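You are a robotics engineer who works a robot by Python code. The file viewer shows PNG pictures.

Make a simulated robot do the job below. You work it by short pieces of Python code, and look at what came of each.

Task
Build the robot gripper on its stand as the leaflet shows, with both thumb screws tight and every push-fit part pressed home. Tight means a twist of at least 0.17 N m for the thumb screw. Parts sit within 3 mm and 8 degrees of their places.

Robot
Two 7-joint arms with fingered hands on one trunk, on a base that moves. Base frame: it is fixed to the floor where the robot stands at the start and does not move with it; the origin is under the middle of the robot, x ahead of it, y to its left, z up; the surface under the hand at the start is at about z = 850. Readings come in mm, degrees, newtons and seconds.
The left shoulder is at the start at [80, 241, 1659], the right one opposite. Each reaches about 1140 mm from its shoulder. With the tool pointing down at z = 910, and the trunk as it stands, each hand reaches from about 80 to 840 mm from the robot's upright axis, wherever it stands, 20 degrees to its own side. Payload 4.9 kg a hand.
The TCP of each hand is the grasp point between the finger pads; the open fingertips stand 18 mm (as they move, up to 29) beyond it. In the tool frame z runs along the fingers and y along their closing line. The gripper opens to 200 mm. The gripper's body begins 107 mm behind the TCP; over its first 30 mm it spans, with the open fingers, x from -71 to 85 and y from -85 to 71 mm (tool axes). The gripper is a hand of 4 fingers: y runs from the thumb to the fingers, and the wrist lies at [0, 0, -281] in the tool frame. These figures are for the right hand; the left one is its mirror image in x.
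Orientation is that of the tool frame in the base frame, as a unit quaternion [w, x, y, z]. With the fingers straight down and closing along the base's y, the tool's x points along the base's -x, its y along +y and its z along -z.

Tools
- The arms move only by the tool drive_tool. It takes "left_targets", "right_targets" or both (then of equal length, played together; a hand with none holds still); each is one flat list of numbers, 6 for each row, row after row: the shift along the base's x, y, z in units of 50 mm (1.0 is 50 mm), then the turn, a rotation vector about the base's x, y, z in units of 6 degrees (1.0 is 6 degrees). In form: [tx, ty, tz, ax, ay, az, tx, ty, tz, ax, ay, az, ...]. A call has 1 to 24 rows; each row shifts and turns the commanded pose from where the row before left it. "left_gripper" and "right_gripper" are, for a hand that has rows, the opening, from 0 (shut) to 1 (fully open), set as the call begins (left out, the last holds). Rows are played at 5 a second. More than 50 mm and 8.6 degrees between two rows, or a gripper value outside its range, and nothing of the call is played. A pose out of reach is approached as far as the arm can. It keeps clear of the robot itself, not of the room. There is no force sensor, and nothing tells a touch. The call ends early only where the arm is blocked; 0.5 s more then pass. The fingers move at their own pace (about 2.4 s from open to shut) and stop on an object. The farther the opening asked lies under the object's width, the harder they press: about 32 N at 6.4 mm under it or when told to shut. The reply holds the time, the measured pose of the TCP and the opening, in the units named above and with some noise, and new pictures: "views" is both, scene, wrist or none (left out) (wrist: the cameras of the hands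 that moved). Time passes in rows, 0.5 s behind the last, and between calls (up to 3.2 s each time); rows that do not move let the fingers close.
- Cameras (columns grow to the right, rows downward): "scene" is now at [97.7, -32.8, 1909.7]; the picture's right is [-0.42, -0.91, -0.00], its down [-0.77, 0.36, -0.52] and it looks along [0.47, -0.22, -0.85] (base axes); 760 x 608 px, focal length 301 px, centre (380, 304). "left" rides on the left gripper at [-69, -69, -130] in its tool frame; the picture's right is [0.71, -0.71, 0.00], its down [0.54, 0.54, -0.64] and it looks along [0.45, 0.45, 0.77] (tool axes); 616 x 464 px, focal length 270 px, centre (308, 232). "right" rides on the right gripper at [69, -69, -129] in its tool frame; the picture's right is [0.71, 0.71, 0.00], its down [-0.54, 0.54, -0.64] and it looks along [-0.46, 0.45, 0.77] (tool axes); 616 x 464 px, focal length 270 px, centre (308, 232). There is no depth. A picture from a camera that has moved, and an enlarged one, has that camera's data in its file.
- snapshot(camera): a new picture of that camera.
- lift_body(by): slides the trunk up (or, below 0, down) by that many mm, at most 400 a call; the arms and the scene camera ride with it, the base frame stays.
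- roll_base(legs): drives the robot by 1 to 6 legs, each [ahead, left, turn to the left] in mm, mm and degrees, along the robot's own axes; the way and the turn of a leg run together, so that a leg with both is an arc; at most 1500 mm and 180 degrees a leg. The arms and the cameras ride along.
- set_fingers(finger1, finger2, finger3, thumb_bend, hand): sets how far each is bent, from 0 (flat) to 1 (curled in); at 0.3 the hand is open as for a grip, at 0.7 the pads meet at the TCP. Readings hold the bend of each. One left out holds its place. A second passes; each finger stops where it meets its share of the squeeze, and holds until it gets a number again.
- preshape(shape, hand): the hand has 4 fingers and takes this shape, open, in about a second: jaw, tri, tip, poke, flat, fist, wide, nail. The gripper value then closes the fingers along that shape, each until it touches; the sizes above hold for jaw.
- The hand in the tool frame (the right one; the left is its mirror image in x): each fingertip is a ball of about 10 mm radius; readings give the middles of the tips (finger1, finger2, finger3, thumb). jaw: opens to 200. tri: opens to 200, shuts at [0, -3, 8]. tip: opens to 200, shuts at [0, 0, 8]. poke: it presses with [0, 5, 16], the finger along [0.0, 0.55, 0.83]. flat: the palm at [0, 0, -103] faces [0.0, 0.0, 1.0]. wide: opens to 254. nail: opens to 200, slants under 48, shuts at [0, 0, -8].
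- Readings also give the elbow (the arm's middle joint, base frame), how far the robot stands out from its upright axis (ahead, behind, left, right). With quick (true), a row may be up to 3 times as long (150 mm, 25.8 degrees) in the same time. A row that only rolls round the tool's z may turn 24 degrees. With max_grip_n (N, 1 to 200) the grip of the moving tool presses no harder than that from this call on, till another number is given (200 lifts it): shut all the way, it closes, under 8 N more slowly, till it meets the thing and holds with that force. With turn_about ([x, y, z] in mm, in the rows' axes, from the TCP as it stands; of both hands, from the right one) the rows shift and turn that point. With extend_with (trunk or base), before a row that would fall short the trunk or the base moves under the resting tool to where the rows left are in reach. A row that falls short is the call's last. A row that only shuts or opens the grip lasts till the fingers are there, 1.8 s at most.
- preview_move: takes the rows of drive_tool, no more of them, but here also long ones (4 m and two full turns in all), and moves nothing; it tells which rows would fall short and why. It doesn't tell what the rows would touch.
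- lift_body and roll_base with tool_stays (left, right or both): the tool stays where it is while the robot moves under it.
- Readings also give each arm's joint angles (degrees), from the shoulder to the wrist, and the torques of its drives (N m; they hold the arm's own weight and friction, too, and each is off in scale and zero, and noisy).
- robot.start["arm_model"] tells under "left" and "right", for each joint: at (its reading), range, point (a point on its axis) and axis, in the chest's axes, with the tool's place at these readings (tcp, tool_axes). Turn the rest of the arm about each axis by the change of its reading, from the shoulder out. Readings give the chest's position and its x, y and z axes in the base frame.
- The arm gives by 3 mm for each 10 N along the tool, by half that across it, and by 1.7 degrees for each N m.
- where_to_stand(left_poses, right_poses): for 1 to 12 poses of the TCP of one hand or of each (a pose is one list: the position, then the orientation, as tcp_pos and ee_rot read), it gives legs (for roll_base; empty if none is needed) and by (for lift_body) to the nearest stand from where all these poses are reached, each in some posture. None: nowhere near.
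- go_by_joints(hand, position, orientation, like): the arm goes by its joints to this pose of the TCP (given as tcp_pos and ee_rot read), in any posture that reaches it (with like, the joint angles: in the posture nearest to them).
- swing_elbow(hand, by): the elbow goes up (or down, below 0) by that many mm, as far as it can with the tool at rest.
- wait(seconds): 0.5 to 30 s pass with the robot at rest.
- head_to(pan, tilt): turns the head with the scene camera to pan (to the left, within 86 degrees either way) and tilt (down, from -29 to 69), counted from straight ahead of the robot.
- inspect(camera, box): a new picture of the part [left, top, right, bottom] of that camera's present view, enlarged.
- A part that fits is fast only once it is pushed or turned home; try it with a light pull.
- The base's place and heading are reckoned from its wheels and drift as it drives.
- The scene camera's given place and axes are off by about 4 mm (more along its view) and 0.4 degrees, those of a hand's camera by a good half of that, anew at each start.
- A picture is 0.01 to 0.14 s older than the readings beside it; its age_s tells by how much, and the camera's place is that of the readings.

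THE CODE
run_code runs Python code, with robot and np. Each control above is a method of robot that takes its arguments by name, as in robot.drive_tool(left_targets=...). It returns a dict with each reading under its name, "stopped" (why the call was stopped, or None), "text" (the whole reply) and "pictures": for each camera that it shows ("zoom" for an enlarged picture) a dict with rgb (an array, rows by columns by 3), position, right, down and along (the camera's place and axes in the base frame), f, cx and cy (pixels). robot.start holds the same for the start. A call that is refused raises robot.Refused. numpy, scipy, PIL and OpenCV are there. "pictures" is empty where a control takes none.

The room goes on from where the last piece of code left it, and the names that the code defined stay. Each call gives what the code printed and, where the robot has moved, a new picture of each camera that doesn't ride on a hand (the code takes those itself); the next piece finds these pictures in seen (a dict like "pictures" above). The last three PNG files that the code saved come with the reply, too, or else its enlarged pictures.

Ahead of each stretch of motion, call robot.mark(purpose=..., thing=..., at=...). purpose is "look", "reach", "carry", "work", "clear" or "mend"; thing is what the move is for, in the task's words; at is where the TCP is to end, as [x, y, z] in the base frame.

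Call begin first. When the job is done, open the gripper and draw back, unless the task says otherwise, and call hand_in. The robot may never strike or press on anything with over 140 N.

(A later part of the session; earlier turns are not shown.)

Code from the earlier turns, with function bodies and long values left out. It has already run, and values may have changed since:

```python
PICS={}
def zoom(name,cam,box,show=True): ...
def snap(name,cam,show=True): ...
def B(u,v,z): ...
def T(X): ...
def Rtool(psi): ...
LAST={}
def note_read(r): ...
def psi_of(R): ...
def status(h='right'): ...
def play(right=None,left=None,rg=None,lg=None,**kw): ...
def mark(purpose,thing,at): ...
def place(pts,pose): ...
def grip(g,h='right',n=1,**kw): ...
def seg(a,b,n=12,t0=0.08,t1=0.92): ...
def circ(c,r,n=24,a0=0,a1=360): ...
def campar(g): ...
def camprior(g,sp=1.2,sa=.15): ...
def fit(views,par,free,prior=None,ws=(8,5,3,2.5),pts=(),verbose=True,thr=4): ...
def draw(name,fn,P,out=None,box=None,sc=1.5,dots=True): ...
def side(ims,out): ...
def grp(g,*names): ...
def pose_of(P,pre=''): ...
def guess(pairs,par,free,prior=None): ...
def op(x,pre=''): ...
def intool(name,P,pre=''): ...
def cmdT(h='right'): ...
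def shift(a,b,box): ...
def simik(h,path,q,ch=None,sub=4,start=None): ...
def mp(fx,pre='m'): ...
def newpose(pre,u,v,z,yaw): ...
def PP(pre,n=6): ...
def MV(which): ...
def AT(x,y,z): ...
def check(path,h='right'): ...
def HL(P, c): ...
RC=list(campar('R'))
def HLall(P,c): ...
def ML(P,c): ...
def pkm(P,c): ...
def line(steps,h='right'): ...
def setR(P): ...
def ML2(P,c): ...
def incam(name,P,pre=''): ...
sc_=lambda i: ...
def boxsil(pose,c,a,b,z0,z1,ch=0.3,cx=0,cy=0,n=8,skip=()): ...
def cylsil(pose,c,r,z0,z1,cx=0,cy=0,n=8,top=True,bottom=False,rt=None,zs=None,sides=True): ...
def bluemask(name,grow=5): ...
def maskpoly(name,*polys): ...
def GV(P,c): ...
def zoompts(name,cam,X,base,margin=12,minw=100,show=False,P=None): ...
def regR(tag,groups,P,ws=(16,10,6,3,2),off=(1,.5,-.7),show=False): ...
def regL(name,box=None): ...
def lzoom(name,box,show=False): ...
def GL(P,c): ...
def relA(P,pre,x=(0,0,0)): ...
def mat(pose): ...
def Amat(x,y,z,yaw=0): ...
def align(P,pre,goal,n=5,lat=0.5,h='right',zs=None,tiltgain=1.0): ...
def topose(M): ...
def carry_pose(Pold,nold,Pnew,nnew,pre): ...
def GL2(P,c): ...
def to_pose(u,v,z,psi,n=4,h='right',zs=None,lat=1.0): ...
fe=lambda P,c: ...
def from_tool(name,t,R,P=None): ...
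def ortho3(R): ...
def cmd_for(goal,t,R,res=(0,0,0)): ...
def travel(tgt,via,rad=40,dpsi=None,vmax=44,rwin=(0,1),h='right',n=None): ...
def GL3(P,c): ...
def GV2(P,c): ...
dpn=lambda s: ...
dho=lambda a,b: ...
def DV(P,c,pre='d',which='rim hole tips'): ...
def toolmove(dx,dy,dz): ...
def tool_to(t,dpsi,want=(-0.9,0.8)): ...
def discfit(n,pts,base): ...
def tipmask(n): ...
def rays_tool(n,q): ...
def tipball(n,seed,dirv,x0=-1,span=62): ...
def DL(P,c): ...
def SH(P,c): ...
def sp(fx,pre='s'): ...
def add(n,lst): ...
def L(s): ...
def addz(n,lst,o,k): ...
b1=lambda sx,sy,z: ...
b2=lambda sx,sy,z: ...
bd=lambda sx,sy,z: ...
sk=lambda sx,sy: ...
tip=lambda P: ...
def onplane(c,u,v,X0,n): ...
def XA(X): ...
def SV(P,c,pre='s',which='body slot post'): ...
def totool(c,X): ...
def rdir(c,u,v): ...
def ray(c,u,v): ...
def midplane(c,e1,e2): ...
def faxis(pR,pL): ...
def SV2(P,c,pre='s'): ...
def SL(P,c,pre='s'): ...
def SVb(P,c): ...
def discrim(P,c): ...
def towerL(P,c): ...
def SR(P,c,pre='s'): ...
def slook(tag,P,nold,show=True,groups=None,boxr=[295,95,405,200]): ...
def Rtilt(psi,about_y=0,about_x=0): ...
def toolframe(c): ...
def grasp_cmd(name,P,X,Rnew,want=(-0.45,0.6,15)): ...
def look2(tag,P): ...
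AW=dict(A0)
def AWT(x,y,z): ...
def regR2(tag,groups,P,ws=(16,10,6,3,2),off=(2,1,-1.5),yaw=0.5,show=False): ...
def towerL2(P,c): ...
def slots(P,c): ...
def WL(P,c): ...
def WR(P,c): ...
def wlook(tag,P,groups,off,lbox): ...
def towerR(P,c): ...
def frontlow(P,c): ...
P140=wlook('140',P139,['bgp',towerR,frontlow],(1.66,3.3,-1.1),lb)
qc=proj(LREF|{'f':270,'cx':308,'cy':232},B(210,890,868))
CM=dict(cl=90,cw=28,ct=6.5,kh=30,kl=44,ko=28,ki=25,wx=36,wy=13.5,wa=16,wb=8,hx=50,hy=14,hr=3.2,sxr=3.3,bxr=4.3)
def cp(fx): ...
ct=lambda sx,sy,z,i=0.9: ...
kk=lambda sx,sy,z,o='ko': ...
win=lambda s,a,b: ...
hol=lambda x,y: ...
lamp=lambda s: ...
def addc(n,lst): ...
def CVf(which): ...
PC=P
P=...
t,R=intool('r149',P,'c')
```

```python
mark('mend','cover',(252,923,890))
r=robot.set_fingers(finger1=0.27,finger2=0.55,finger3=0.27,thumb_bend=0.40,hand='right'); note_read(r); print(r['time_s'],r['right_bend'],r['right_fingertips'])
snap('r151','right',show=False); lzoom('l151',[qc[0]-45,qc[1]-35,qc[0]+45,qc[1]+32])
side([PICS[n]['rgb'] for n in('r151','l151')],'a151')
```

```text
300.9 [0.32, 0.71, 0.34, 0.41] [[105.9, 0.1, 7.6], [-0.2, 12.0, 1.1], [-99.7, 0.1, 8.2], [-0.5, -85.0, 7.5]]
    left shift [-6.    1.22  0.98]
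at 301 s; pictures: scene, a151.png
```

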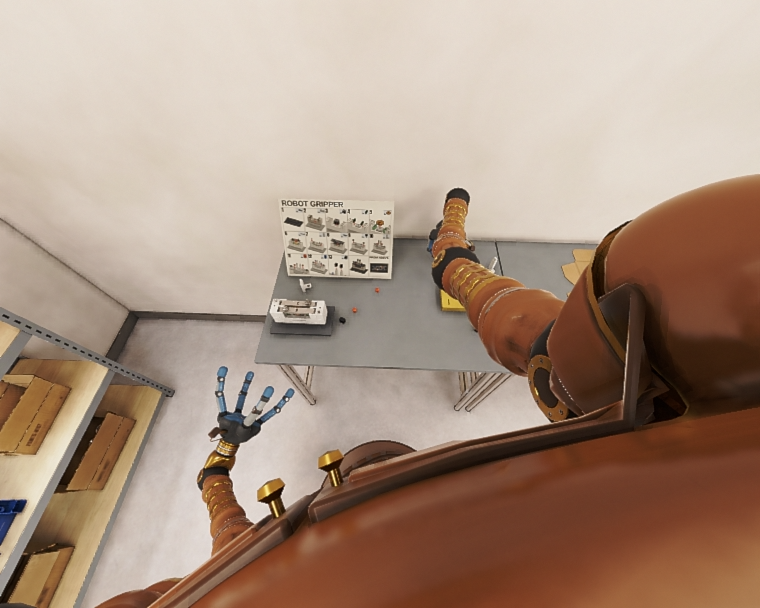

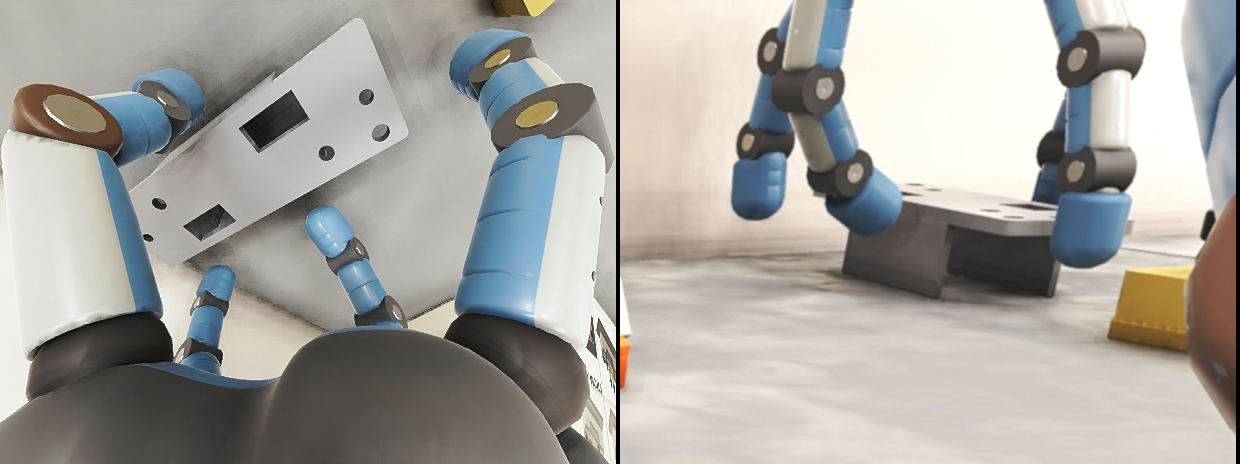

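```python
snap('r152','right',show=False); zoom('r152a','right',[215,10,425,190],show=False); bluemask('r152a'); zoom('r152b','right',[145,160,275,280],show=False); bluemask('r152b')
P=dict(PC); P.update(cu=250,cv=923,cyaw=75,crx=0.,cry=0.,cz=877)
P=guess([('r151',366,96,cp(hol(-79,0))),('r151',381,133,cp(hol(-78,19))),('r151',326,153,cp(lamp(-1))),('r151',160,204,cp(lamp(1))),('r151',292,90,cp(win(-1,-1,-1))),('r151',258,153,cp(win(-1,1,1))),('r151',148,238,cp(hol(79,0)))],P,PP('c',4))
V=[('r152a',CVf('sm bm lm em')),('r152b',CVf('sp lp ep'))]
P=fit(V,P,PP('c',4),ws=(6,4,2)); P152=P
Rg=Rtool(P['cyaw']+90); g=grasp_cmd('r152a',P,place((0,0,0.5),pose_of(P,'c')),Rg,want=(-0.45,0.4,12.8)); print(g)
c0=cmdT()
path=travel((B(g[0],g[1],916),Rg),[(c0[0],c0[1],920)],rad=12,vmax=16,rwin=(0.35,1)); check(path)
for p,R in path: print(T(p).round(0),round(psi_of(R)),end='; ')
r=play(right=path); status(); print(LAST['right_bend'])
```

```text
guess {'cu': 257.3, 'cv': 924.67, 'cz': 877.54, 'cyaw': 73.88} rms 0.47
cu=257.27(0.03), cv=924.67(0.03), cz=877.65(0.06), cyaw=73.76(0.02)
    ['r152a 66/76 med 0.04', 'r152b 44/60 med 0.19']
[257.3803977  924.71142586 889.74081663]
rows 6 q end [ 20.  48.  40.  38. -29. -80. -91.] min margin [ 87.  76. 107.  36. 135.  33.  72.] max step 3.4 leaf 119.1
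[213. 915. 897.] 176; [213. 915. 910.] 176; [224. 917. 918.] 174; [238. 920. 918.] 170; [251. 923. 917.] 167; [257. 925. 916.] 164; right t=302.6 T [257.  924.7 917.4] psi 163.93 tilt [-0.32 -0.26] | cmd [257.4 924.7 916. ] psi 163.76 err [-0.4 -0.   1.4] gap 127.6 stop None
   tips [[114.2, 0.1, 6.0], [0.1, 47.1, 8.1], [-113.7, -0.4, 5.7], [-0.5, -85.0, 7.5]] q [19.4, 47.9, 42.2, 38.5, -30.0, -79.5, -91.5] tau [-0.06, 33.03, -4.5, 9.37, -0.31, -0.15, -0.01]
[0.27, 0.55, 0.27, 0.39]
at 303 s; pictures: scene, 811_zoom.png, 812_zoom.png
```

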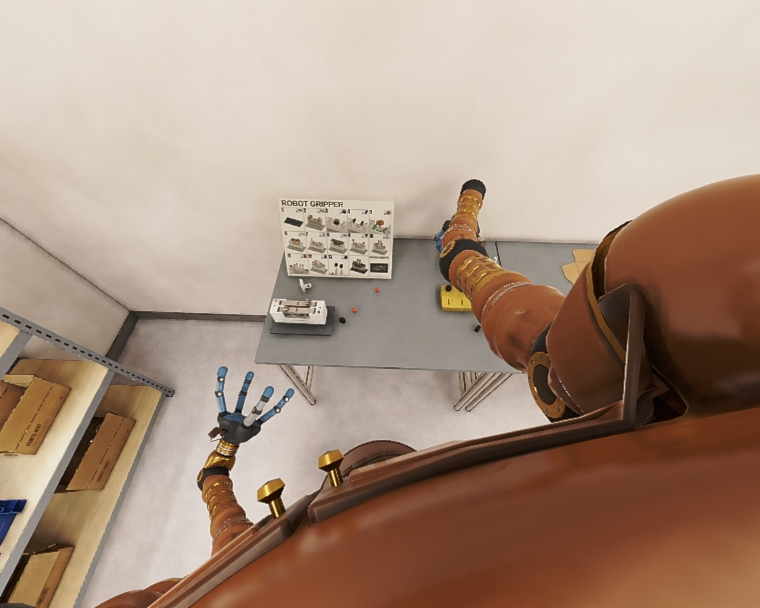

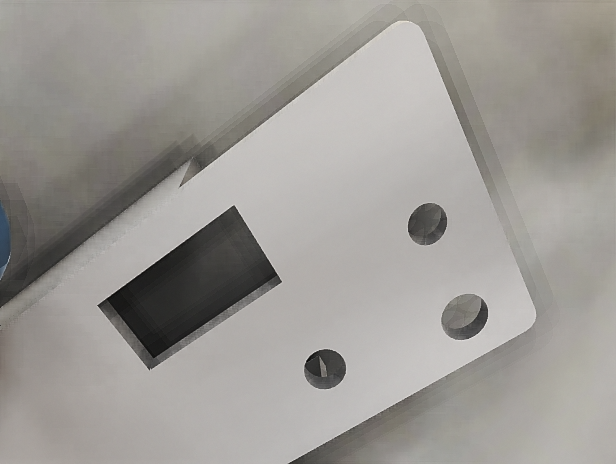

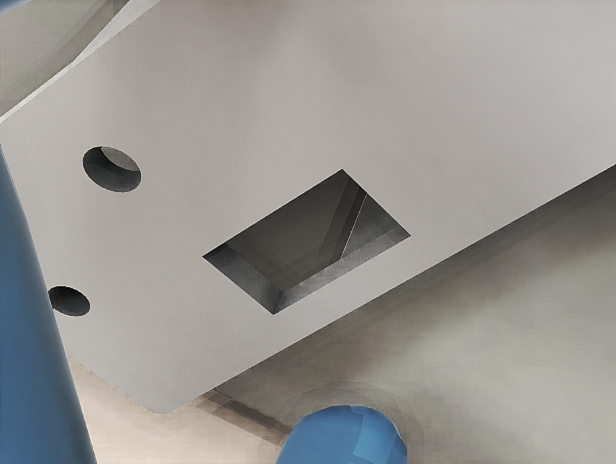

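```python
r=robot.set_fingers(thumb_bend=0.545,hand='right'); note_read(r); print(r['time_s'],r['right_bend'],r['right_fingertips'])
r=play(right=line([(0,0,-3),(0,0,-6),(0,0,-7),(0,0,-6),(0,0,-4)])); status(); print(LAST['right_bend'])
snap('r153','right',show=False); lzoom('l153',[qc[0]-35,qc[1]-35,qc[0]+55,qc[1]+32])
side([PICS[n]['rgb'] for n in('r153','l153')],'a153')
```

```text
303.4 [0.27, 0.55, 0.27, 0.54] [[114.2, 0.1, 6.0], [0.1, 47.1, 8.1], [-113.7, -0.4, 5.7], [-0.2, -47.9, 8.7]]
right t=304.8 T [256.  925.1 889.4] psi 164.04 tilt [-0.33 -0.15] | cmd [257.4 924.7 890. ] psi 163.76 err [-1.3  0.4 -0.6] gap 109.7 stop None
   tips [[114.2, 0.1, 6.0], [0.1, 47.1, 8.1], [-113.7, -0.4, 5.7], [0.0, -50.1, 7.7]] q [22.4, 49.5, 41.0, 30.0, -30.9, -74.1, -89.5] tau [-0.4, 33.37, -3.06, 9.11, -0.13, -0.25, -0.09]
[0.27, 0.55, 0.27, 0.54]
    left shift [-6.66  1.35  0.98]
at 305 s; pictures: scene, a153.png
```

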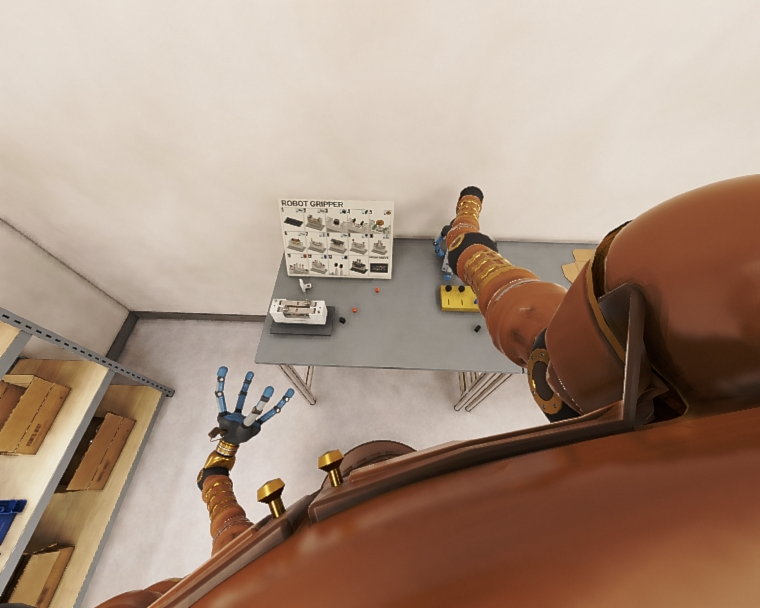

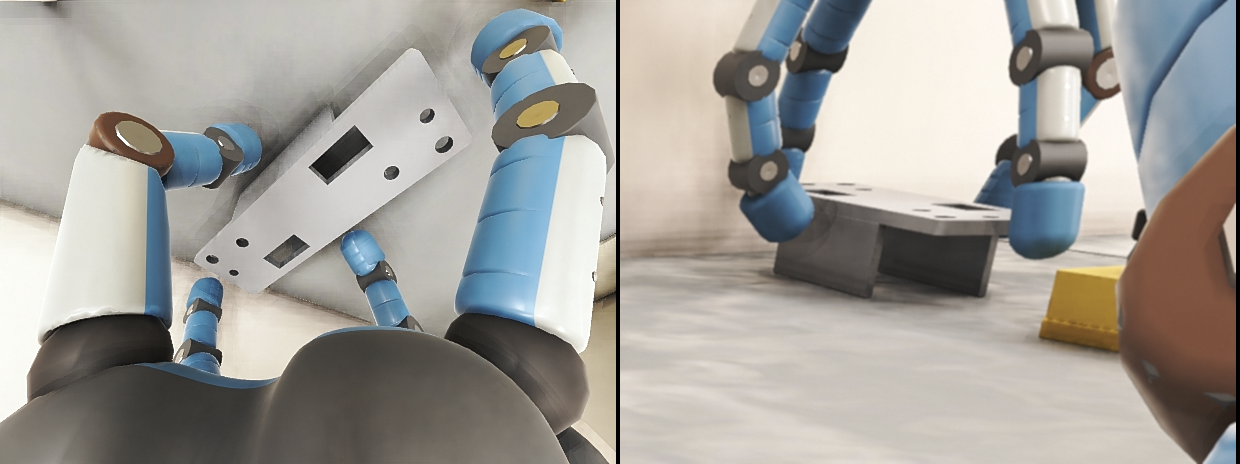

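```python
r=robot.set_fingers(finger2=0.65,thumb_bend=0.65,hand='right'); note_read(r); print(r['time_s'],r['right_bend'],r['right_fingertips'])
mark('carry','cover',AT(0,0,82))
r=play(right=line([(0,0,0),(0,0,0),(0,0,3),(0,0,4),(0,0,4)])); status(); print(LAST['right_bend'])
snap('r154','right',show=False); lzoom('l154',[qc[0]-35,qc[1]-35,qc[0]+55,qc[1]+32])
side([PICS[n]['rgb'] for n in('r154','l154')],'a154')
```

```text
306.4 [0.27, 0.51, 0.27, 0.65] [[114.2, 0.1, 6.0], [0.4, 53.9, 17.4], [-113.7, -0.4, 5.7], [0.0, -13.9, 4.6]]
right t=307.8 T [256.9 925.6 901.3] psi 163.57 tilt [-0.23 -0.02] | cmd [257.4 924.7 901. ] psi 163.76 err [-0.5  0.9  0.3] gap 100.2 stop None
   tips [[114.2, 0.1, 6.0], [0.4, 53.9, 17.4], [-113.7, -0.4, 5.7], [-0.7, -13.4, 3.7]] q [21.0, 48.6, 41.2, 34.0, -30.3, -76.5, -90.0] tau [0.49, 34.52, -4.24, 9.36, -0.29, -0.08, 0.02]
[0.27, 0.51, 0.27, 0.65]
    left shift [-6.38  1.31  0.98]
at 308 s; pictures: scene, a154.png
```

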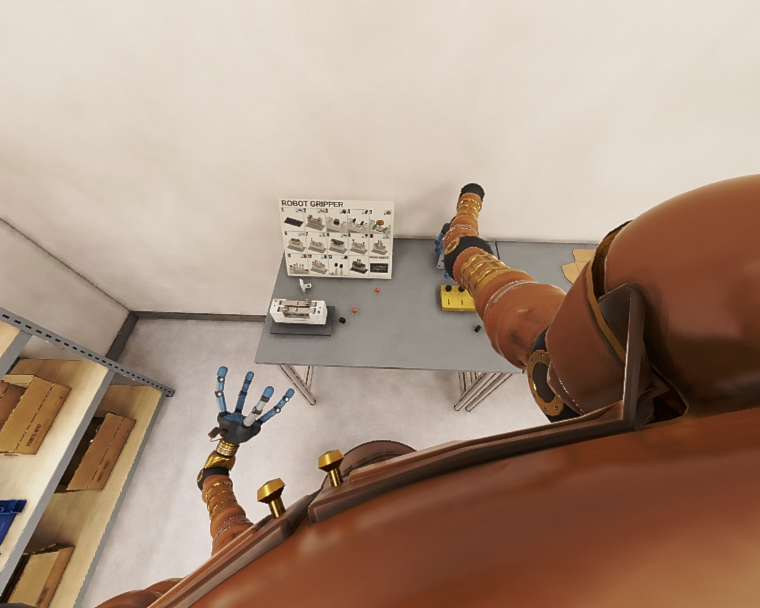

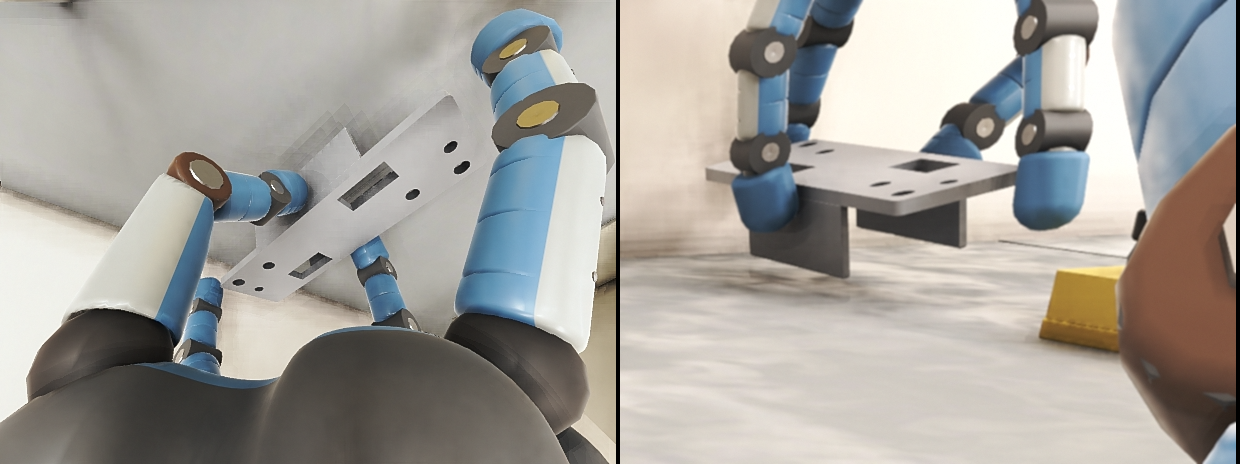

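```python
zoom('r155a','right',[330,85,490,225],show=False); bluemask('r155a'); zoom('r155b','right',[210,225,350,320],show=False); bluemask('r155b')
P=dict(P152); P.update(cu=240,cv=930,crx=-15.,cz=890)
P=guess([('r154',450,146,cp(hol(-79,0))),('r154',462,167,cp(hol(-78,19))),('r154',412,194,cp(lamp(-1))),('r154',268,265,cp(lamp(1))),('r154',238,282,cp(hol(78,-19))),('r154',259,289,cp(hol(79,0))),('r154',385,161,cp(win(-1,-1,-1)))],P,PP('c'))
V=[('r155a',CVf('sm bm lm wm')),('r155b',CVf('sp bp lp wp'))]
P=fit(V,P,PP('c'),ws=(6,4,2)); P155=P
side([draw(n,f,P,sc=1) for n,f in V],'f155')
tC,RCv=intool('r155a',P,'c'); print(tC.round(2),RCv.round(3))
for x in((44,27,-31),(44,-27,-31),(-44,27,-31),(-44,-27,-31)): print(x,T(place(x,pose_of(P,'c'))).round(1))
r=robot.wait(seconds=0.6); note_read(r); status()
zoom('r156a','right',[330,85,490,225],show=False); print(shift('r155a','r156a',(380,180,520,330)))
```

```text
guess {'cu': 237.52, 'cv': 929.58, 'cz': 892.36, 'cyaw': 74.37, 'crx': -14.4, 'cry': 0.01} rms 0.40
cu=237.12(0.06), cv=929.89(0.04), cz=892.53(0.08), cyaw=74.60(0.05), crx=-13.82(0.10), cry=0.18(0.07)
    ['r155a 72/72 med 0.04', 'r155b 72/72 med 0.21']
[ 0.66 20.86 10.25] [[-1.     0.018  0.003]
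 [ 0.018  0.97   0.24 ]
 [ 0.001  0.24  -0.971]]
(44, 27, -31) [230.6 977.2 855.8]
(44, -27, -31) [281.2 963.3 868.7]
(-44, 27, -31) [207.3 892.4 856.1]
(-44, -27, -31) [257.8 878.5 869. ]
right t=308.4 T [257.1 925.6 901.4] psi 163.57 tilt [-0.22 -0.14] | cmd [257.4 924.7 901. ] psi 163.76 err [-0.3  0.9  0.4] gap 100.2 stop None
   tips [[114.2, 0.1, 6.0], [0.4, 53.9, 17.4], [-113.7, -0.4, 5.7], [-0.7, -13.4, 3.7]] q [21.0, 48.6, 41.2, 34.0, -30.3, -76.6, -90.0] tau [0.26, 34.29, -3.88, 9.35, -0.24, -0.12, -0.03]
[0.04 0.03 1.  ]
at 308 s; pictures: scene, f155.png
```

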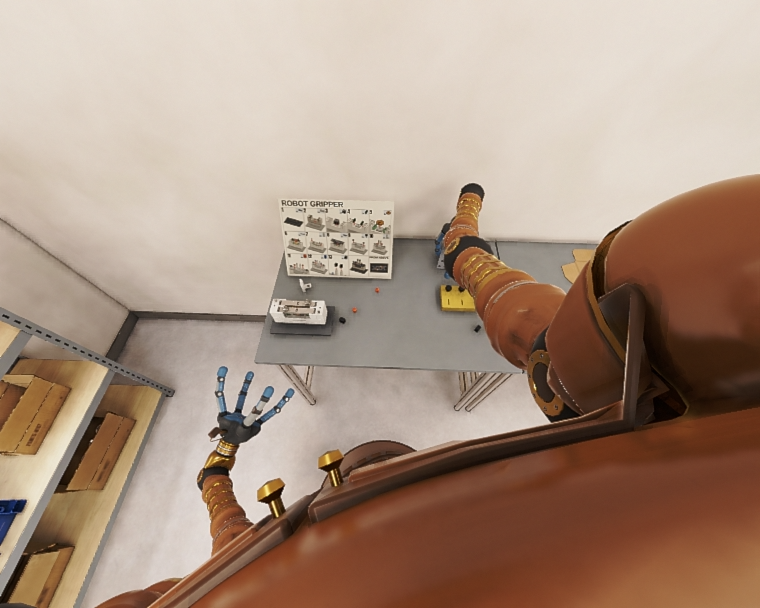

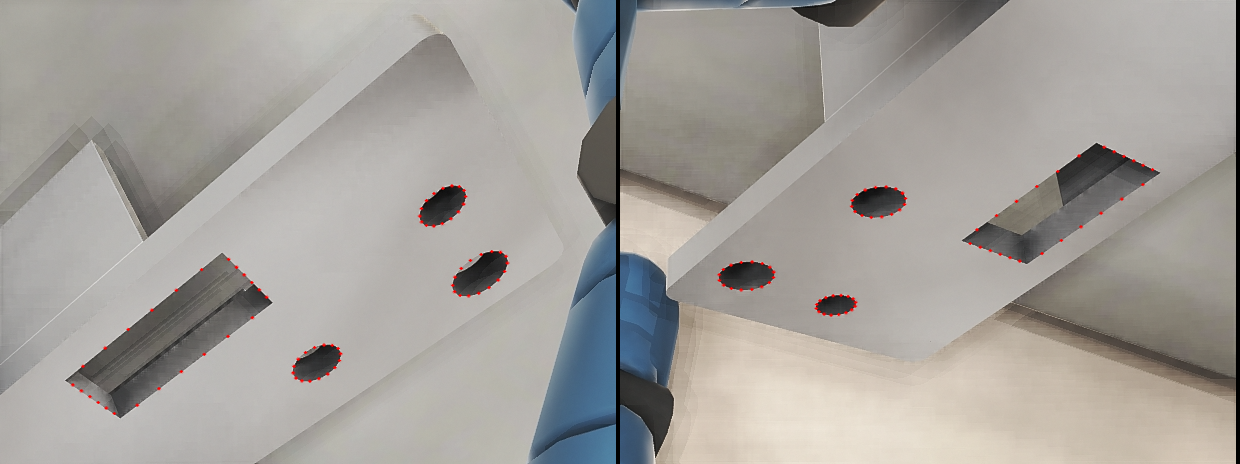

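```python
def AWmat(x,y,z,yaw):
    t=AWT(x,y,z); return mat([t[0],t[1],t[2],AW['yaw']+yaw,0,0])
goal=AWmat(0,0,68.5+31+12,0)
tgt=cmd_for(goal,tC,RCv,res=(0.5,1.0,0)); e=T(tgt[0]); print(e,psi_of(tgt[1]),T(tgt[1][:,2]))
path=travel(tgt,[(255,905,950),(200,760,975),(-60,650,1010),(-200,612,1030),(e[0],e[1],1032)],rad=35,vmax=40,rwin=(0.15,0.75)); check(path)
for p,R in path: print(T(p).round(0),round(psi_of(R)),end='; ')
print(simik('right',path,LAST['right_joint angles']).round(0)[::3])
```

```text
[-317.56422249  601.87921319  995.34508819] 88.07740495024034 [ 0.00476194  0.23994125 -0.97077573]
rows 24 q end [-64.  29.  52.  86. -32. -93.  37.] min margin [ 42.  76.  84.  36. 132.   9.  77.] max step 11.9 leaf 147.5
[257. 922. 908.] 164; [256. 916. 922.] 164; [253. 903. 939.] 164; [245. 880. 952.] 163; [234. 849. 960.] 160; [220. 812. 966.] 154; [204. 776. 972.] 149; [174. 751. 978.] 143; [138. 734. 983.] 137; [102. 719. 988.] 131; [ 66. 703. 993.] 125; [ 29. 688. 998.] 119; [  -7.  672. 1003.] 113; [ -43.  657. 1008.] 107; [ -81.  645. 1013.] 101; [-119.  634. 1018.] 95; [-157.  624. 1024.] 90; [-195.  615. 1028.] 88; [-234.  609. 1030.] 88; [-269.  606. 1031.] 88; [-296.  604. 1030.] 88; [-313.  602. 1017.] 88; [-317.  602. 1003.] 88; [-318.  602.  995.] 88; [[  20.   47.   42.   38.  -29.  -79.  -91.]
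 [  10.   39.   45.   62.  -24.  -92.  -95.]
 [  -8.   25.   54.   89.  -16. -103.  -79.]
 [ -30.   16.   61.  103.   -9. -106.  -47.]
 [ -49.   11.   63.  109.   -8. -105.  -12.]
 [ -61.   14.   60.  109.  -17. -104.   17.]
 [ -65.   23.   55.  100.  -28. -101.   31.]
 [ -64.   30.   52.   89.  -32.  -95.   36.]]
at 308 s; pictures: none, as the robot has not moved
```

```python
r=play(right=path); status()
snap('r157','right'); zoom('r157a','right',[330,85,490,225],show=False); print(shift('r155a','r157a',(400,180,515,305)))
lzoom('l157',[215,45,395,180],show=True)
```

```text
right t=313.7 T [-319.4  598.9  996.1] psi 87.83 tilt [ 0.11 13.7 ] | cmd [-317.6  601.9  995.3] psi 88.08 err [-1.8 -3.   0.8] gap 99.9 stop None
   tips [[114.2, 0.1, 6.0], [0.4, 53.9, 17.4], [-113.7, -0.4, 5.7], [-0.7, -13.4, 3.7]] q [-66.1, 30.6, 56.5, 86.1, -33.7, -91.4, 35.6] tau [-0.54, 22.29, -7.09, 10.94, -0.49, 0.27, -0.04]
[-0.64 -1.42  0.98]
    left shift [-1.1   0.02  0.99]
at 314 s; pictures: scene, r157.png, l157.png
```

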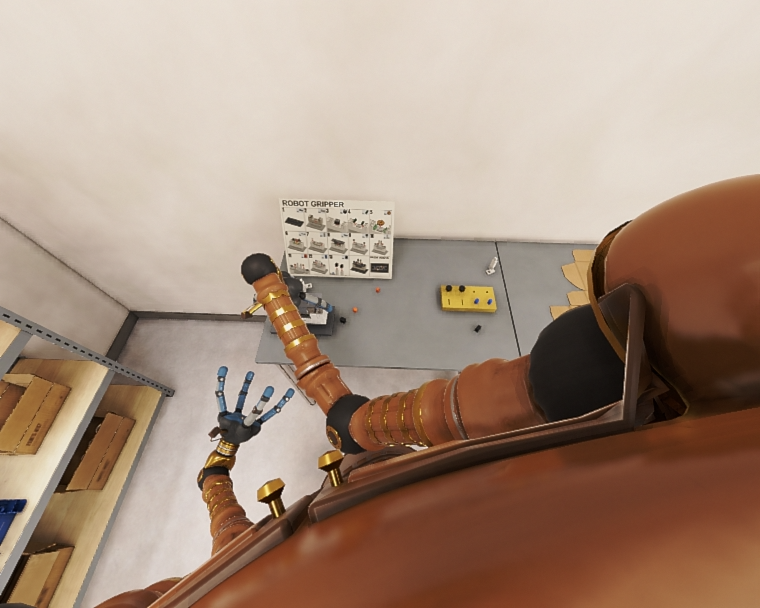

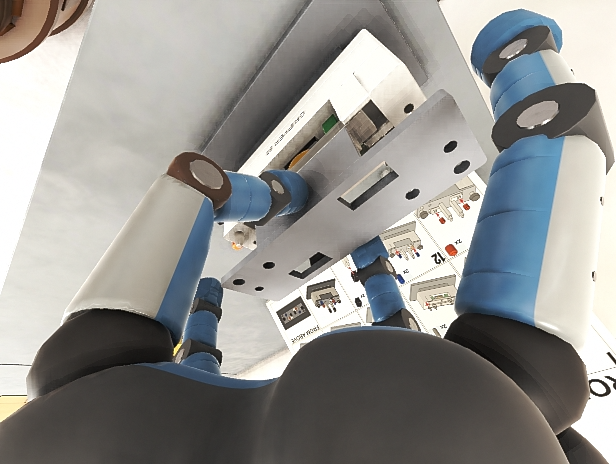

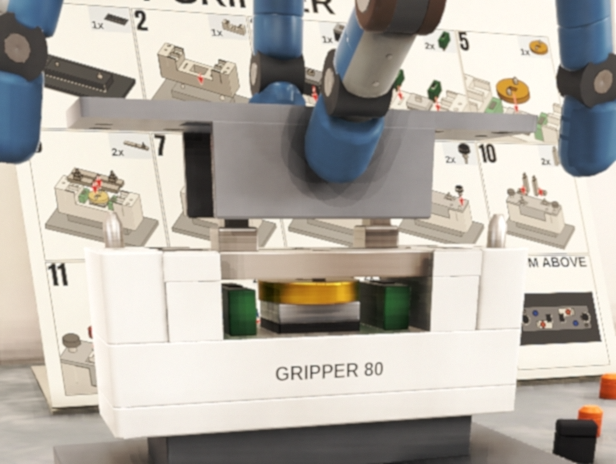

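```python
def hfront(P,c):
    ps=pose_of(P); return [place(x,ps) for x in [seg((85,-28,0.2),(-85,-28,0.2),24),seg((-90,-24,0.2),(-90,0,0.2),6),seg((42,-28,35.9),(-42,-28,35.9),12),seg((-45,-27.9,38),(-45,-27.9,56),6)]]
def dowR(P,c): return [place(circ((78,-19,81.4),2.0,10),pose_of(P))]+cylsil(pose_of(P),c,4,69.5,76,cx=78,cy=-19,n=4,top=False)
P=dict(P140); P.update(CM); P.update(campar('R')); P['R_c']=.5; grp('R','r157')
zoom('r158t','right',[205,205,275,262],show=False); grp('R','r158t')
P=guess([('r157',409,109,op((-79,0,68.5))),('r157',329,99,op((-45,-28,35.9))),('r157',365,28,op((-89,-27,0)))],P,RC[:3],camprior('R',3,.1))
off=T(np.array([P[k] for k in RC[:3]])); print(off)
P=regR2('r158',['smm',hfront,dowR],P,off=off,yaw=.5,ws=(10,8,5,3,2),show=True); P158=P
```

```text
guess {'R_x': -1.33, 'R_y': -3.86, 'R_z': -1.7} rms 0.67
[ 4.04521447  0.5672746  -1.70128632]
R_x=-1.86(0.42), R_y=-3.43(0.29), R_z=-0.79(0.19), R_a=-0.09(0.08), R_b=-0.04(0.09), R_c=0.63(0.07)
    ['r158_0 19/20 med 0.23', 'r158_1 41/48 med 0.27', 'r158_2 18/18 med 0.27']
    cam corr T [ 3.9  -0.1  -0.79]
at 314 s; pictures: reg.png
```

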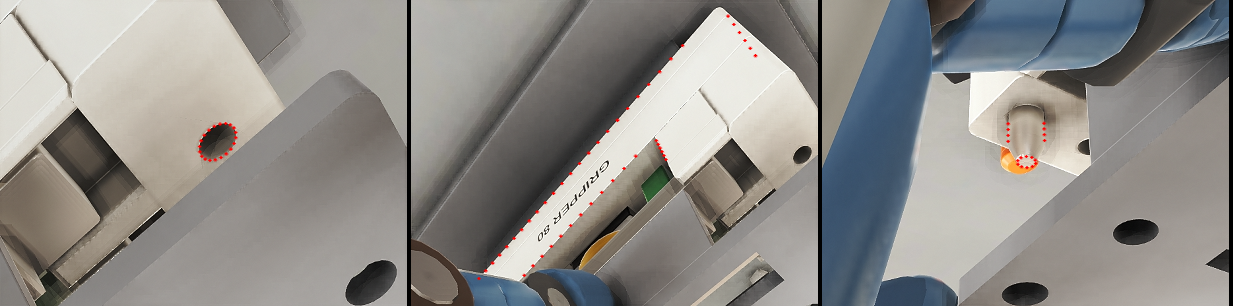

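```python
def CK(P,c):
    ps=pose_of(P,'c'); k,o,h=P['kl'],P['ko'],P['kh']
    return [place(x,ps) for x in [seg((-k,-o,-h),(k,-o,-h),24,.03,.97),seg((-k,-o,-h),(-k,-o,-8),8),seg((k,-o,-h),(k,-o,-8),8)]]
def CL(P,c):
    ps=pose_of(P,'c'); k,o,h=P['kl'],P['ko'],P['kh']
    return CK(P,c)+[place(x,ps) for x in [seg((-k,o,-h),(-k,o,-4),8),seg((-k,-o,-h+.1),(-k,o,-h+.1),1,.95,.95),seg((-86,-28,P['ct']),(86,-28,P['ct']),30,.02,.98)]]
def clook(tag,P,first=False,lboxes=([255,72,310,140],[305,72,360,140])):
    a,b,k,la,lb=[s%tag for s in('r%sa','r%sb','r%sk','l%sa','l%sb')]
    zoom(a,'right',[330,85,490,225],show=False); zoom(b,'right',[210,225,350,320],show=False); zoom(k,'right',[275,105,375,195],show=False); grp('R',a,b,k)
    lzoom(la,lboxes[0]); lzoom(lb,lboxes[1])
    for n in(a,b,k,la,lb): bluemask(n)
    P=dict(P); P.update(zip(PP('c'),from_tool(a,tC,RCv,P))); print('pred',relA(P,'c'),[round(P[k_],2) for k_ in PP('c')[3:]])
    V=[(a,CVf('sm bm lm wm')),(b,CVf('sp bp lp wp'))]
    P=fit(V,P,PP('c'),ws=(5,3,2)); print('right only',relA(P,'c'))
    V+=[(k,CK),(la,CL),(lb,CL)]
    P=fit(V,P,PP('c')+(['kl','kh','ko'] if first else []),ws=(6,4,3,2)); print('fit',relA(P,'c'),relA(P,'c',(-44,-27,-P['kh'])),relA(P,'c',(44,-27,-P['kh'])))
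    side([draw(n,f,P,sc=.66) for n,f in V[2:]],'f'+tag); return P
P159=clook('159',P158,first=True)
```

```text
left shift [-1.08  0.03  0.99]
    left shift [-1.09  0.02  0.99]
pred [ -2.19  -2.36 111.46] [-0.38, -0.14, 0.15]
cu=-319.25(0.03), cv=623.31(0.08), cz=990.13(0.06), cyaw=-0.30(0.07), crx=-0.12(0.10), cry=0.17(0.06)
    ['r159a 70/72 med 0.22', 'r159b 72/72 med 0.13']
right only [ -2.24  -2.3  111.23]
Traceback (most recent call last):
  File "code231", line 18, in <module>
    P159=clook('159',P158,first=True)
  File "code231", line 16, in clook
    P=fit(V,P,PP('c')+(['kl','kh','ko'] if first else []),ws=(6,4,3,2)); print('fit',relA(P,'c'),relA(P,'c',(-44,-27,-P['kh'])),relA(P,'c',(44,-27,-P['kh'])))
ValueError: Shape of array too small to calculate a numerical gradient, at least (edge_order + 1) elements are required.
at 314 s; pictures: 847_zoom.png, 848_zoom.png, 849_zoom.png
```

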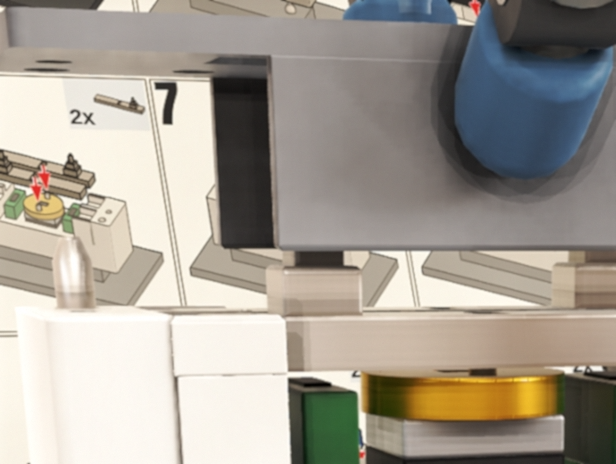

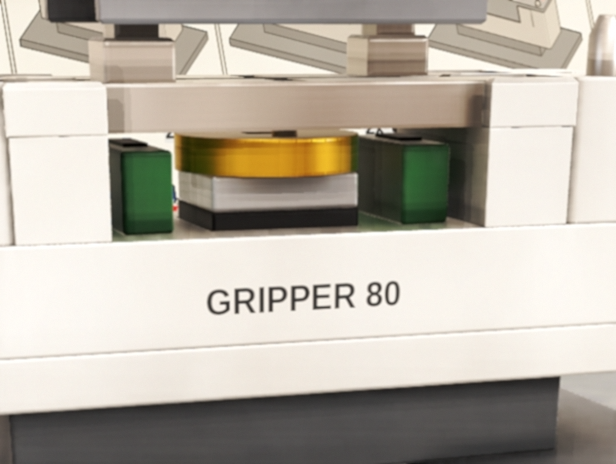

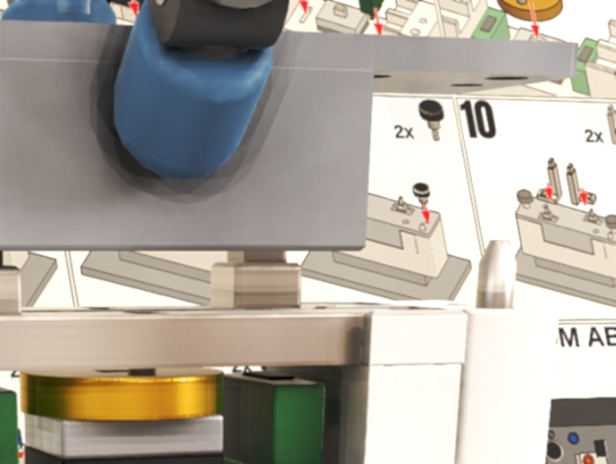

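```python
def CL(P,c):
    ps=pose_of(P,'c'); k,o,h=P['kl'],P['ko'],P['kh']
    return CK(P,c)+[place(x,ps) for x in [seg((-k,o,-h),(-k,o,-4),8),seg((-86,-28,P['ct']),(86,-28,P['ct']),30,.02,.98)]]
P=dict(P158); P['ko']=27.8
P159=clook('159',P,first=True)
```

```text
left shift [-1.09  0.02  0.99]
    left shift [-1.09  0.02  0.99]
pred [ -2.19  -2.36 111.46] [-0.38, -0.14, 0.15]
cu=-319.25(0.03), cv=623.31(0.08), cz=990.14(0.06), cyaw=-0.29(0.07), crx=-0.12(0.10), cry=0.17(0.06)
    ['r159a 70/72 med 0.23', 'r159b 72/72 med 0.22']
right only [ -2.24  -2.3  111.24]
cu=-319.30(0.03), cv=623.31(0.05), cz=990.13(0.04), cyaw=-0.38(0.04), crx=-0.24(0.09), cry=0.12(0.03), kl=43.60(0.06), kh=31.53(0.06), ko=27.77(0.08)
    ['r159a 70/72 med 0.18', 'r159b 72/72 med 0.26', 'r159k 20/40 med 0.46', 'l159a 30/78 med 0.39', 'l159b 29/78 med 0.51']
fit [ -2.29  -2.31 111.23] [-46.36 -29.43  79.9 ] [ 41.64 -29.45  79.72]
at 314 s; pictures: f159.png
```

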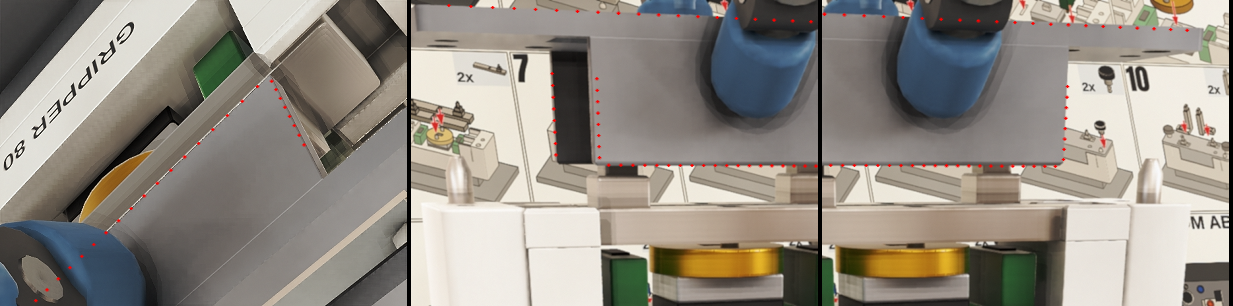

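```python
for k in('kl','kh','ko'): CM[k]=round(P159[k],2)
tC,RCv=intool('r159a',P159,'c')
r=play(right=align(P159,'c',Amat(0,0,101.6,0),n=4,lat=0.6)); status()
P=regR2('r160',['smm',hfront,dowR],P159,off=(3.9,0,-0.8),yaw=.6,ws=(14,8,5,3,2))
P160=clook('160',P,lboxes=([255,80,310,148],[305,80,360,148]))
```

```text
align d [ 2.3   2.29 -9.63] rot [ 0.24 -0.12  0.02]
right t=315.6 T [-316.1  603.4  986.2] psi 88.01 tilt [ 0.27 13.98] | cmd [-315.3  604.2  985.6] psi 88.12 err [-0.8 -0.8  0.6] gap 99.9 stop None
   tips [[114.2, 0.1, 6.0], [0.4, 53.9, 17.4], [-113.7, -0.4, 5.7], [-0.7, -13.4, 3.7]] q [-65.7, 29.9, 56.6, 85.4, -33.3, -90.1, 35.7] tau [0.27, 23.05, -6.67, 10.92, -0.44, 0.38, -0.06]
R_x=-1.44(0.40), R_y=-3.37(0.28), R_z=-1.36(0.19), R_a=-0.03(0.08), R_b=-0.06(0.09), R_c=0.65(0.07)
    ['r160_0 11/20 med 0.20', 'r160_1 40/48 med 0.23', 'r160_2 18/18 med 0.21']
    cam corr T [ 3.65  0.24 -1.36]
    left shift [-1.22  0.19  0.99]
    left shift [-1.23  0.19  0.99]
pred [  2.07   1.6  101.51] [-0.35, 0.2, 0.05]
cu=-314.83(0.03), cv=627.25(0.08), cz=980.44(0.06), cyaw=-0.29(0.06), crx=0.31(0.10), cry=0.10(0.06)
    ['r160a 72/72 med 0.12', 'r160b 72/72 med 0.20']
right only [  2.16   1.66 101.54]
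cu=-314.85(0.03), cv=627.26(0.04), cz=980.43(0.04), cyaw=-0.36(0.04), crx=0.22(0.08), cry=0.06(0.03)
    ['r160a 72/72 med 0.18', 'r160b 72/72 med 0.18', 'r160k 20/40 med 0.24', 'l160a 35/78 med 0.63', 'l160b 32/78 med 0.56']
fit [  2.14   1.68 101.53] [-41.9  -25.2   69.94] [ 46.1  -25.21  69.86]
at 316 s; pictures: scene, f160.png
```

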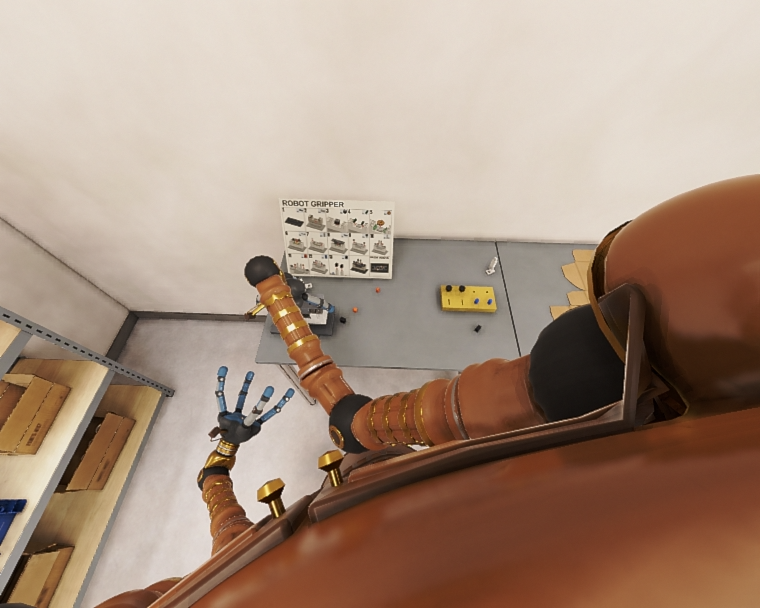

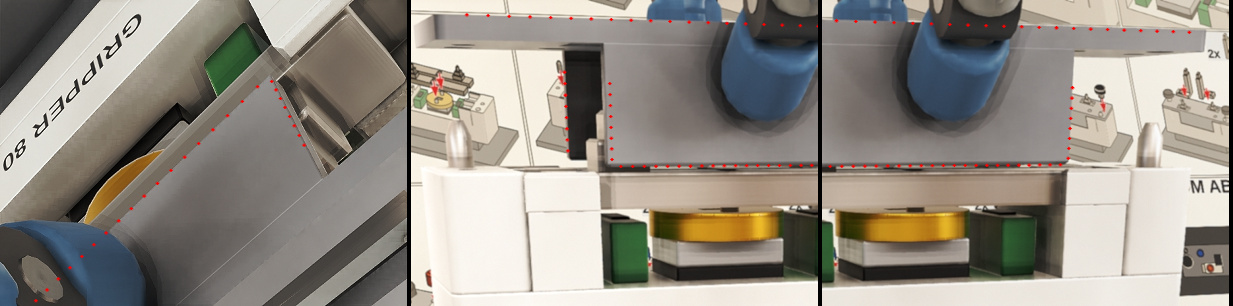

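```python
r=play(right=line([(-0.8,-0.6,0),(-0.7,-0.6,-0.3)])); status()
P=regR2('r161',['smm',hfront,dowR],P160,off=(3.65,0.2,-1.3),yaw=.6,ws=(14,8,5,3,2))
P161=clook('161',P,lboxes=([255,80,310,148],[305,80,360,148]))
```

```text
right t=316.4 T [-317.7  603.1  985.6] psi 88.01 tilt [ 0.27 13.98] | cmd [-316.8  603.   985.3] psi 88.12 err [-1.   0.1  0.3] gap 99.9 stop None
   tips [[114.2, 0.1, 6.0], [0.4, 53.9, 17.4], [-113.7, -0.4, 5.7], [-0.7, -13.4, 3.7]] q [-65.7, 30.1, 56.5, 85.1, -33.4, -90.0, 35.9] tau [0.49, 22.94, -6.68, 10.98, -0.6, 0.31, 0.01]
R_x=-2.14(0.42), R_y=-4.04(0.28), R_z=-1.01(0.20), R_a=-0.07(0.08), R_b=-0.09(0.09), R_c=0.69(0.08)
    ['r161_0 9/20 med 0.18', 'r161_1 39/48 med 0.26', 'r161_2 18/18 med 0.19']
    cam corr T [ 4.57 -0.07 -1.01]
    left shift [-0.97  0.23  0.99]
    left shift [-0.96  0.24  0.99]
pred [-9.0000e-02  8.6000e-01  1.0101e+02] [-0.39, 0.16, 0.02]
cu=-316.99(0.03), cv=626.52(0.08), cz=979.92(0.06), cyaw=-0.33(0.06), crx=0.28(0.10), cry=0.05(0.06)
    ['r161a 72/72 med 0.23', 'r161b 72/72 med 0.20']
right only [  0.     0.92 101.02]
cu=-317.00(0.03), cv=626.55(0.04), cz=979.90(0.04), cyaw=-0.39(0.04), crx=0.26(0.08), cry=0.02(0.03)
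    ['r161a 72/72 med 0.02', 'r161b 72/72 med 0.24', 'r161k 20/40 med 0.23', 'l161a 36/78 med 0.51', 'l161b 33/78 med 0.77']
fit [-1.00e-02  9.50e-01  1.01e+02] [-44.03 -25.89  69.36] [ 43.97 -25.93  69.33]
at 316 s; pictures: scene, f161.png
```

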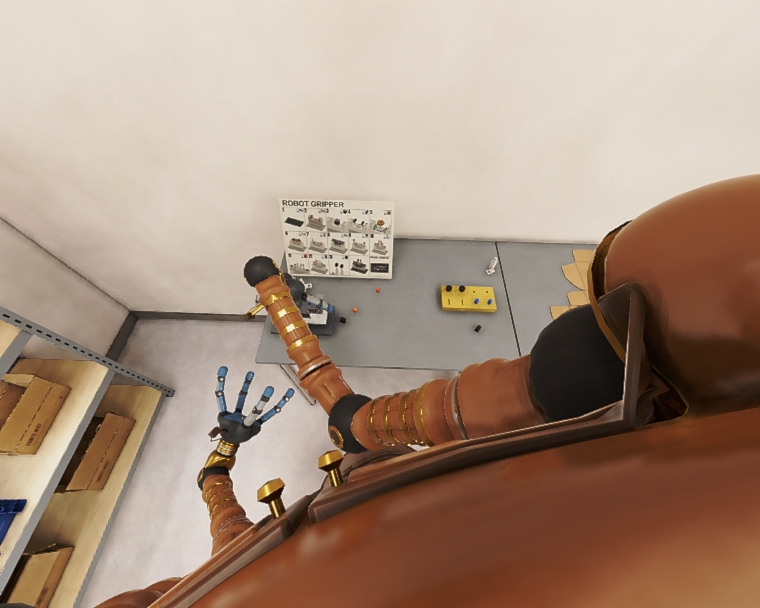

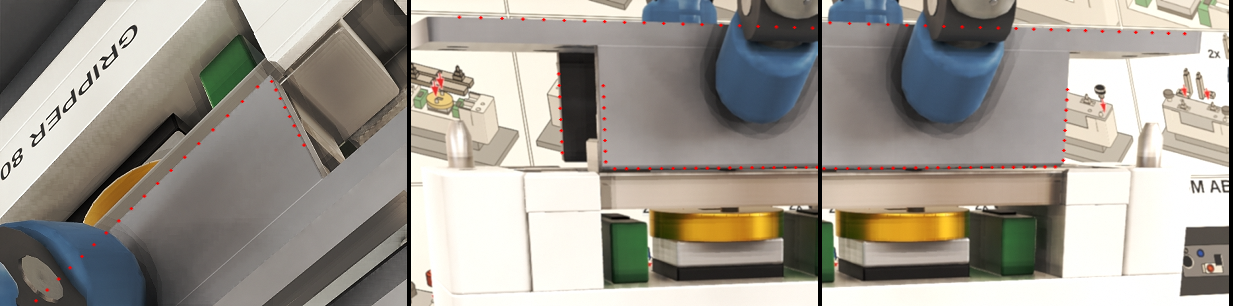

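```python
r=play(right=line([(0.15,-1.1,-0.2),(0,0,-1.5),(0,0,-2.3),(0,0,-2.5)])); status()
P=regR2('r162',['smm',hfront,dowR],P161,off=(4.2,0.1,-1.1),yaw=.6,ws=(14,8,5,3,2))
P162=clook('162',P,lboxes=([255,86,310,154],[305,86,360,154]))
```

```text
right t=317.6 T [-317.5  601.7  979.6] psi 88.01 tilt [ 0.27 13.98] | cmd [-316.6  601.9  978.8] psi 88.12 err [-0.9 -0.1  0.8] gap 99.9 stop None
   tips [[114.2, 0.1, 6.0], [0.4, 53.9, 17.4], [-113.7, -0.4, 5.7], [-0.7, -13.4, 3.7]] q [-65.8, 29.7, 56.5, 84.6, -33.1, -89.4, 36.4] tau [0.24, 22.34, -6.43, 11.27, -0.4, 0.39, -0.05]
R_x=-1.52(0.46), R_y=-3.39(0.38), R_z=-1.27(0.37), R_a=-0.10(0.13), R_b=-0.12(0.10), R_c=0.58(0.08)
    ['r162_0 0/20 med -1.00', 'r162_1 36/48 med 0.16', 'r162_2 16/18 med 0.25']
    cam corr T [ 3.71  0.18 -1.27]
    left shift [-0.83  0.11  0.99]
    left shift [-0.83  0.12  0.99]
pred [ 8.000e-02 -5.500e-01  9.434e+01] [-0.4, 0.22, -0.02]
cu=-316.83(0.03), cv=625.10(0.08), cz=973.27(0.06), cyaw=-0.33(0.06), crx=0.34(0.10), cry=0.02(0.06)
    ['r162a 72/72 med 0.22', 'r162b 72/72 med 0.23']
right only [ 0.17 -0.5  94.37]
cu=-316.88(0.03), cv=625.02(0.04), cz=973.35(0.04), cyaw=-0.37(0.04), crx=0.10(0.08), cry=0.02(0.03)
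    ['r162a 72/72 med 0.28', 'r162b 72/72 med 0.30', 'r162k 17/40 med 0.47', 'l162a 33/78 med 0.52', 'l162b 32/78 med 0.43']
fit [ 0.12 -0.57 94.45] [-43.9  -27.51  62.89] [ 44.1  -27.52  62.85]
at 318 s; pictures: scene, f162.png
```

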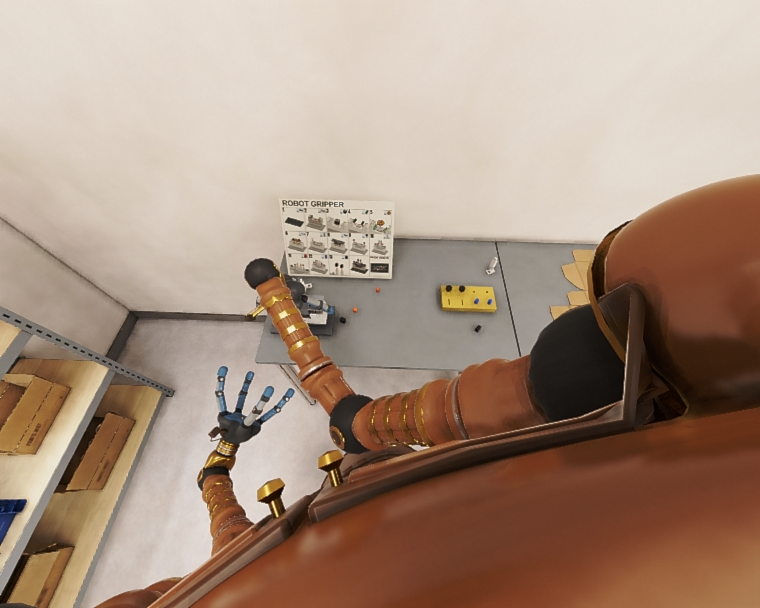

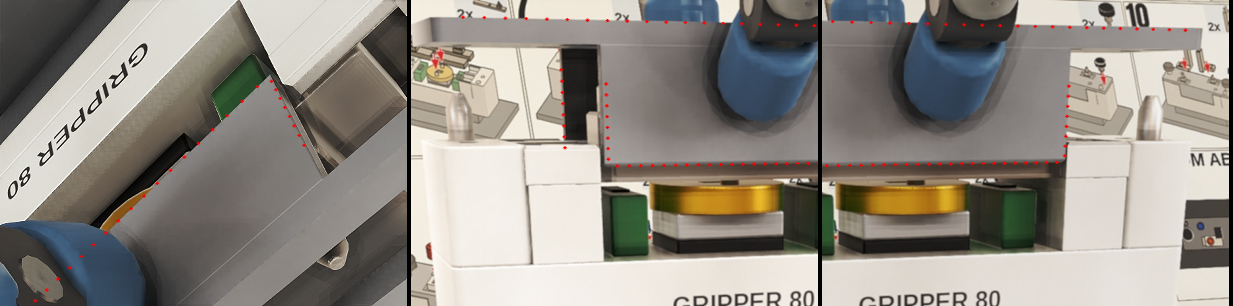

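```python
r=play(right=line([(0,0.3,-3),(0,0.15,-4.5),(0,0,-4.5),(0,0,-3.5),(0,0,-3),(0,0,-3),(0,0,-2.5),(0,0,-2)])); status()
snap('r163','right'); lzoom('l163',[225,85,385,205],show=True)
```

```text
right t=319.4 T [-317.5  601.5  954. ] psi 88.01 tilt [ 0.27 13.98] | cmd [-316.6  602.3  952.8] psi 88.12 err [-0.9 -0.8  1.2] gap 99.9 stop None
   tips [[114.2, 0.1, 6.0], [0.4, 53.9, 17.4], [-113.7, -0.4, 5.7], [-0.7, -13.4, 3.7]] q [-65.3, 28.9, 56.5, 81.6, -32.4, -86.4, 37.7] tau [-0.31, 21.99, -6.06, 11.72, -0.43, 0.33, 0.0]
    left shift [-1.18  0.31  0.99]
at 319 s; pictures: scene, r163.png, l163.png
```

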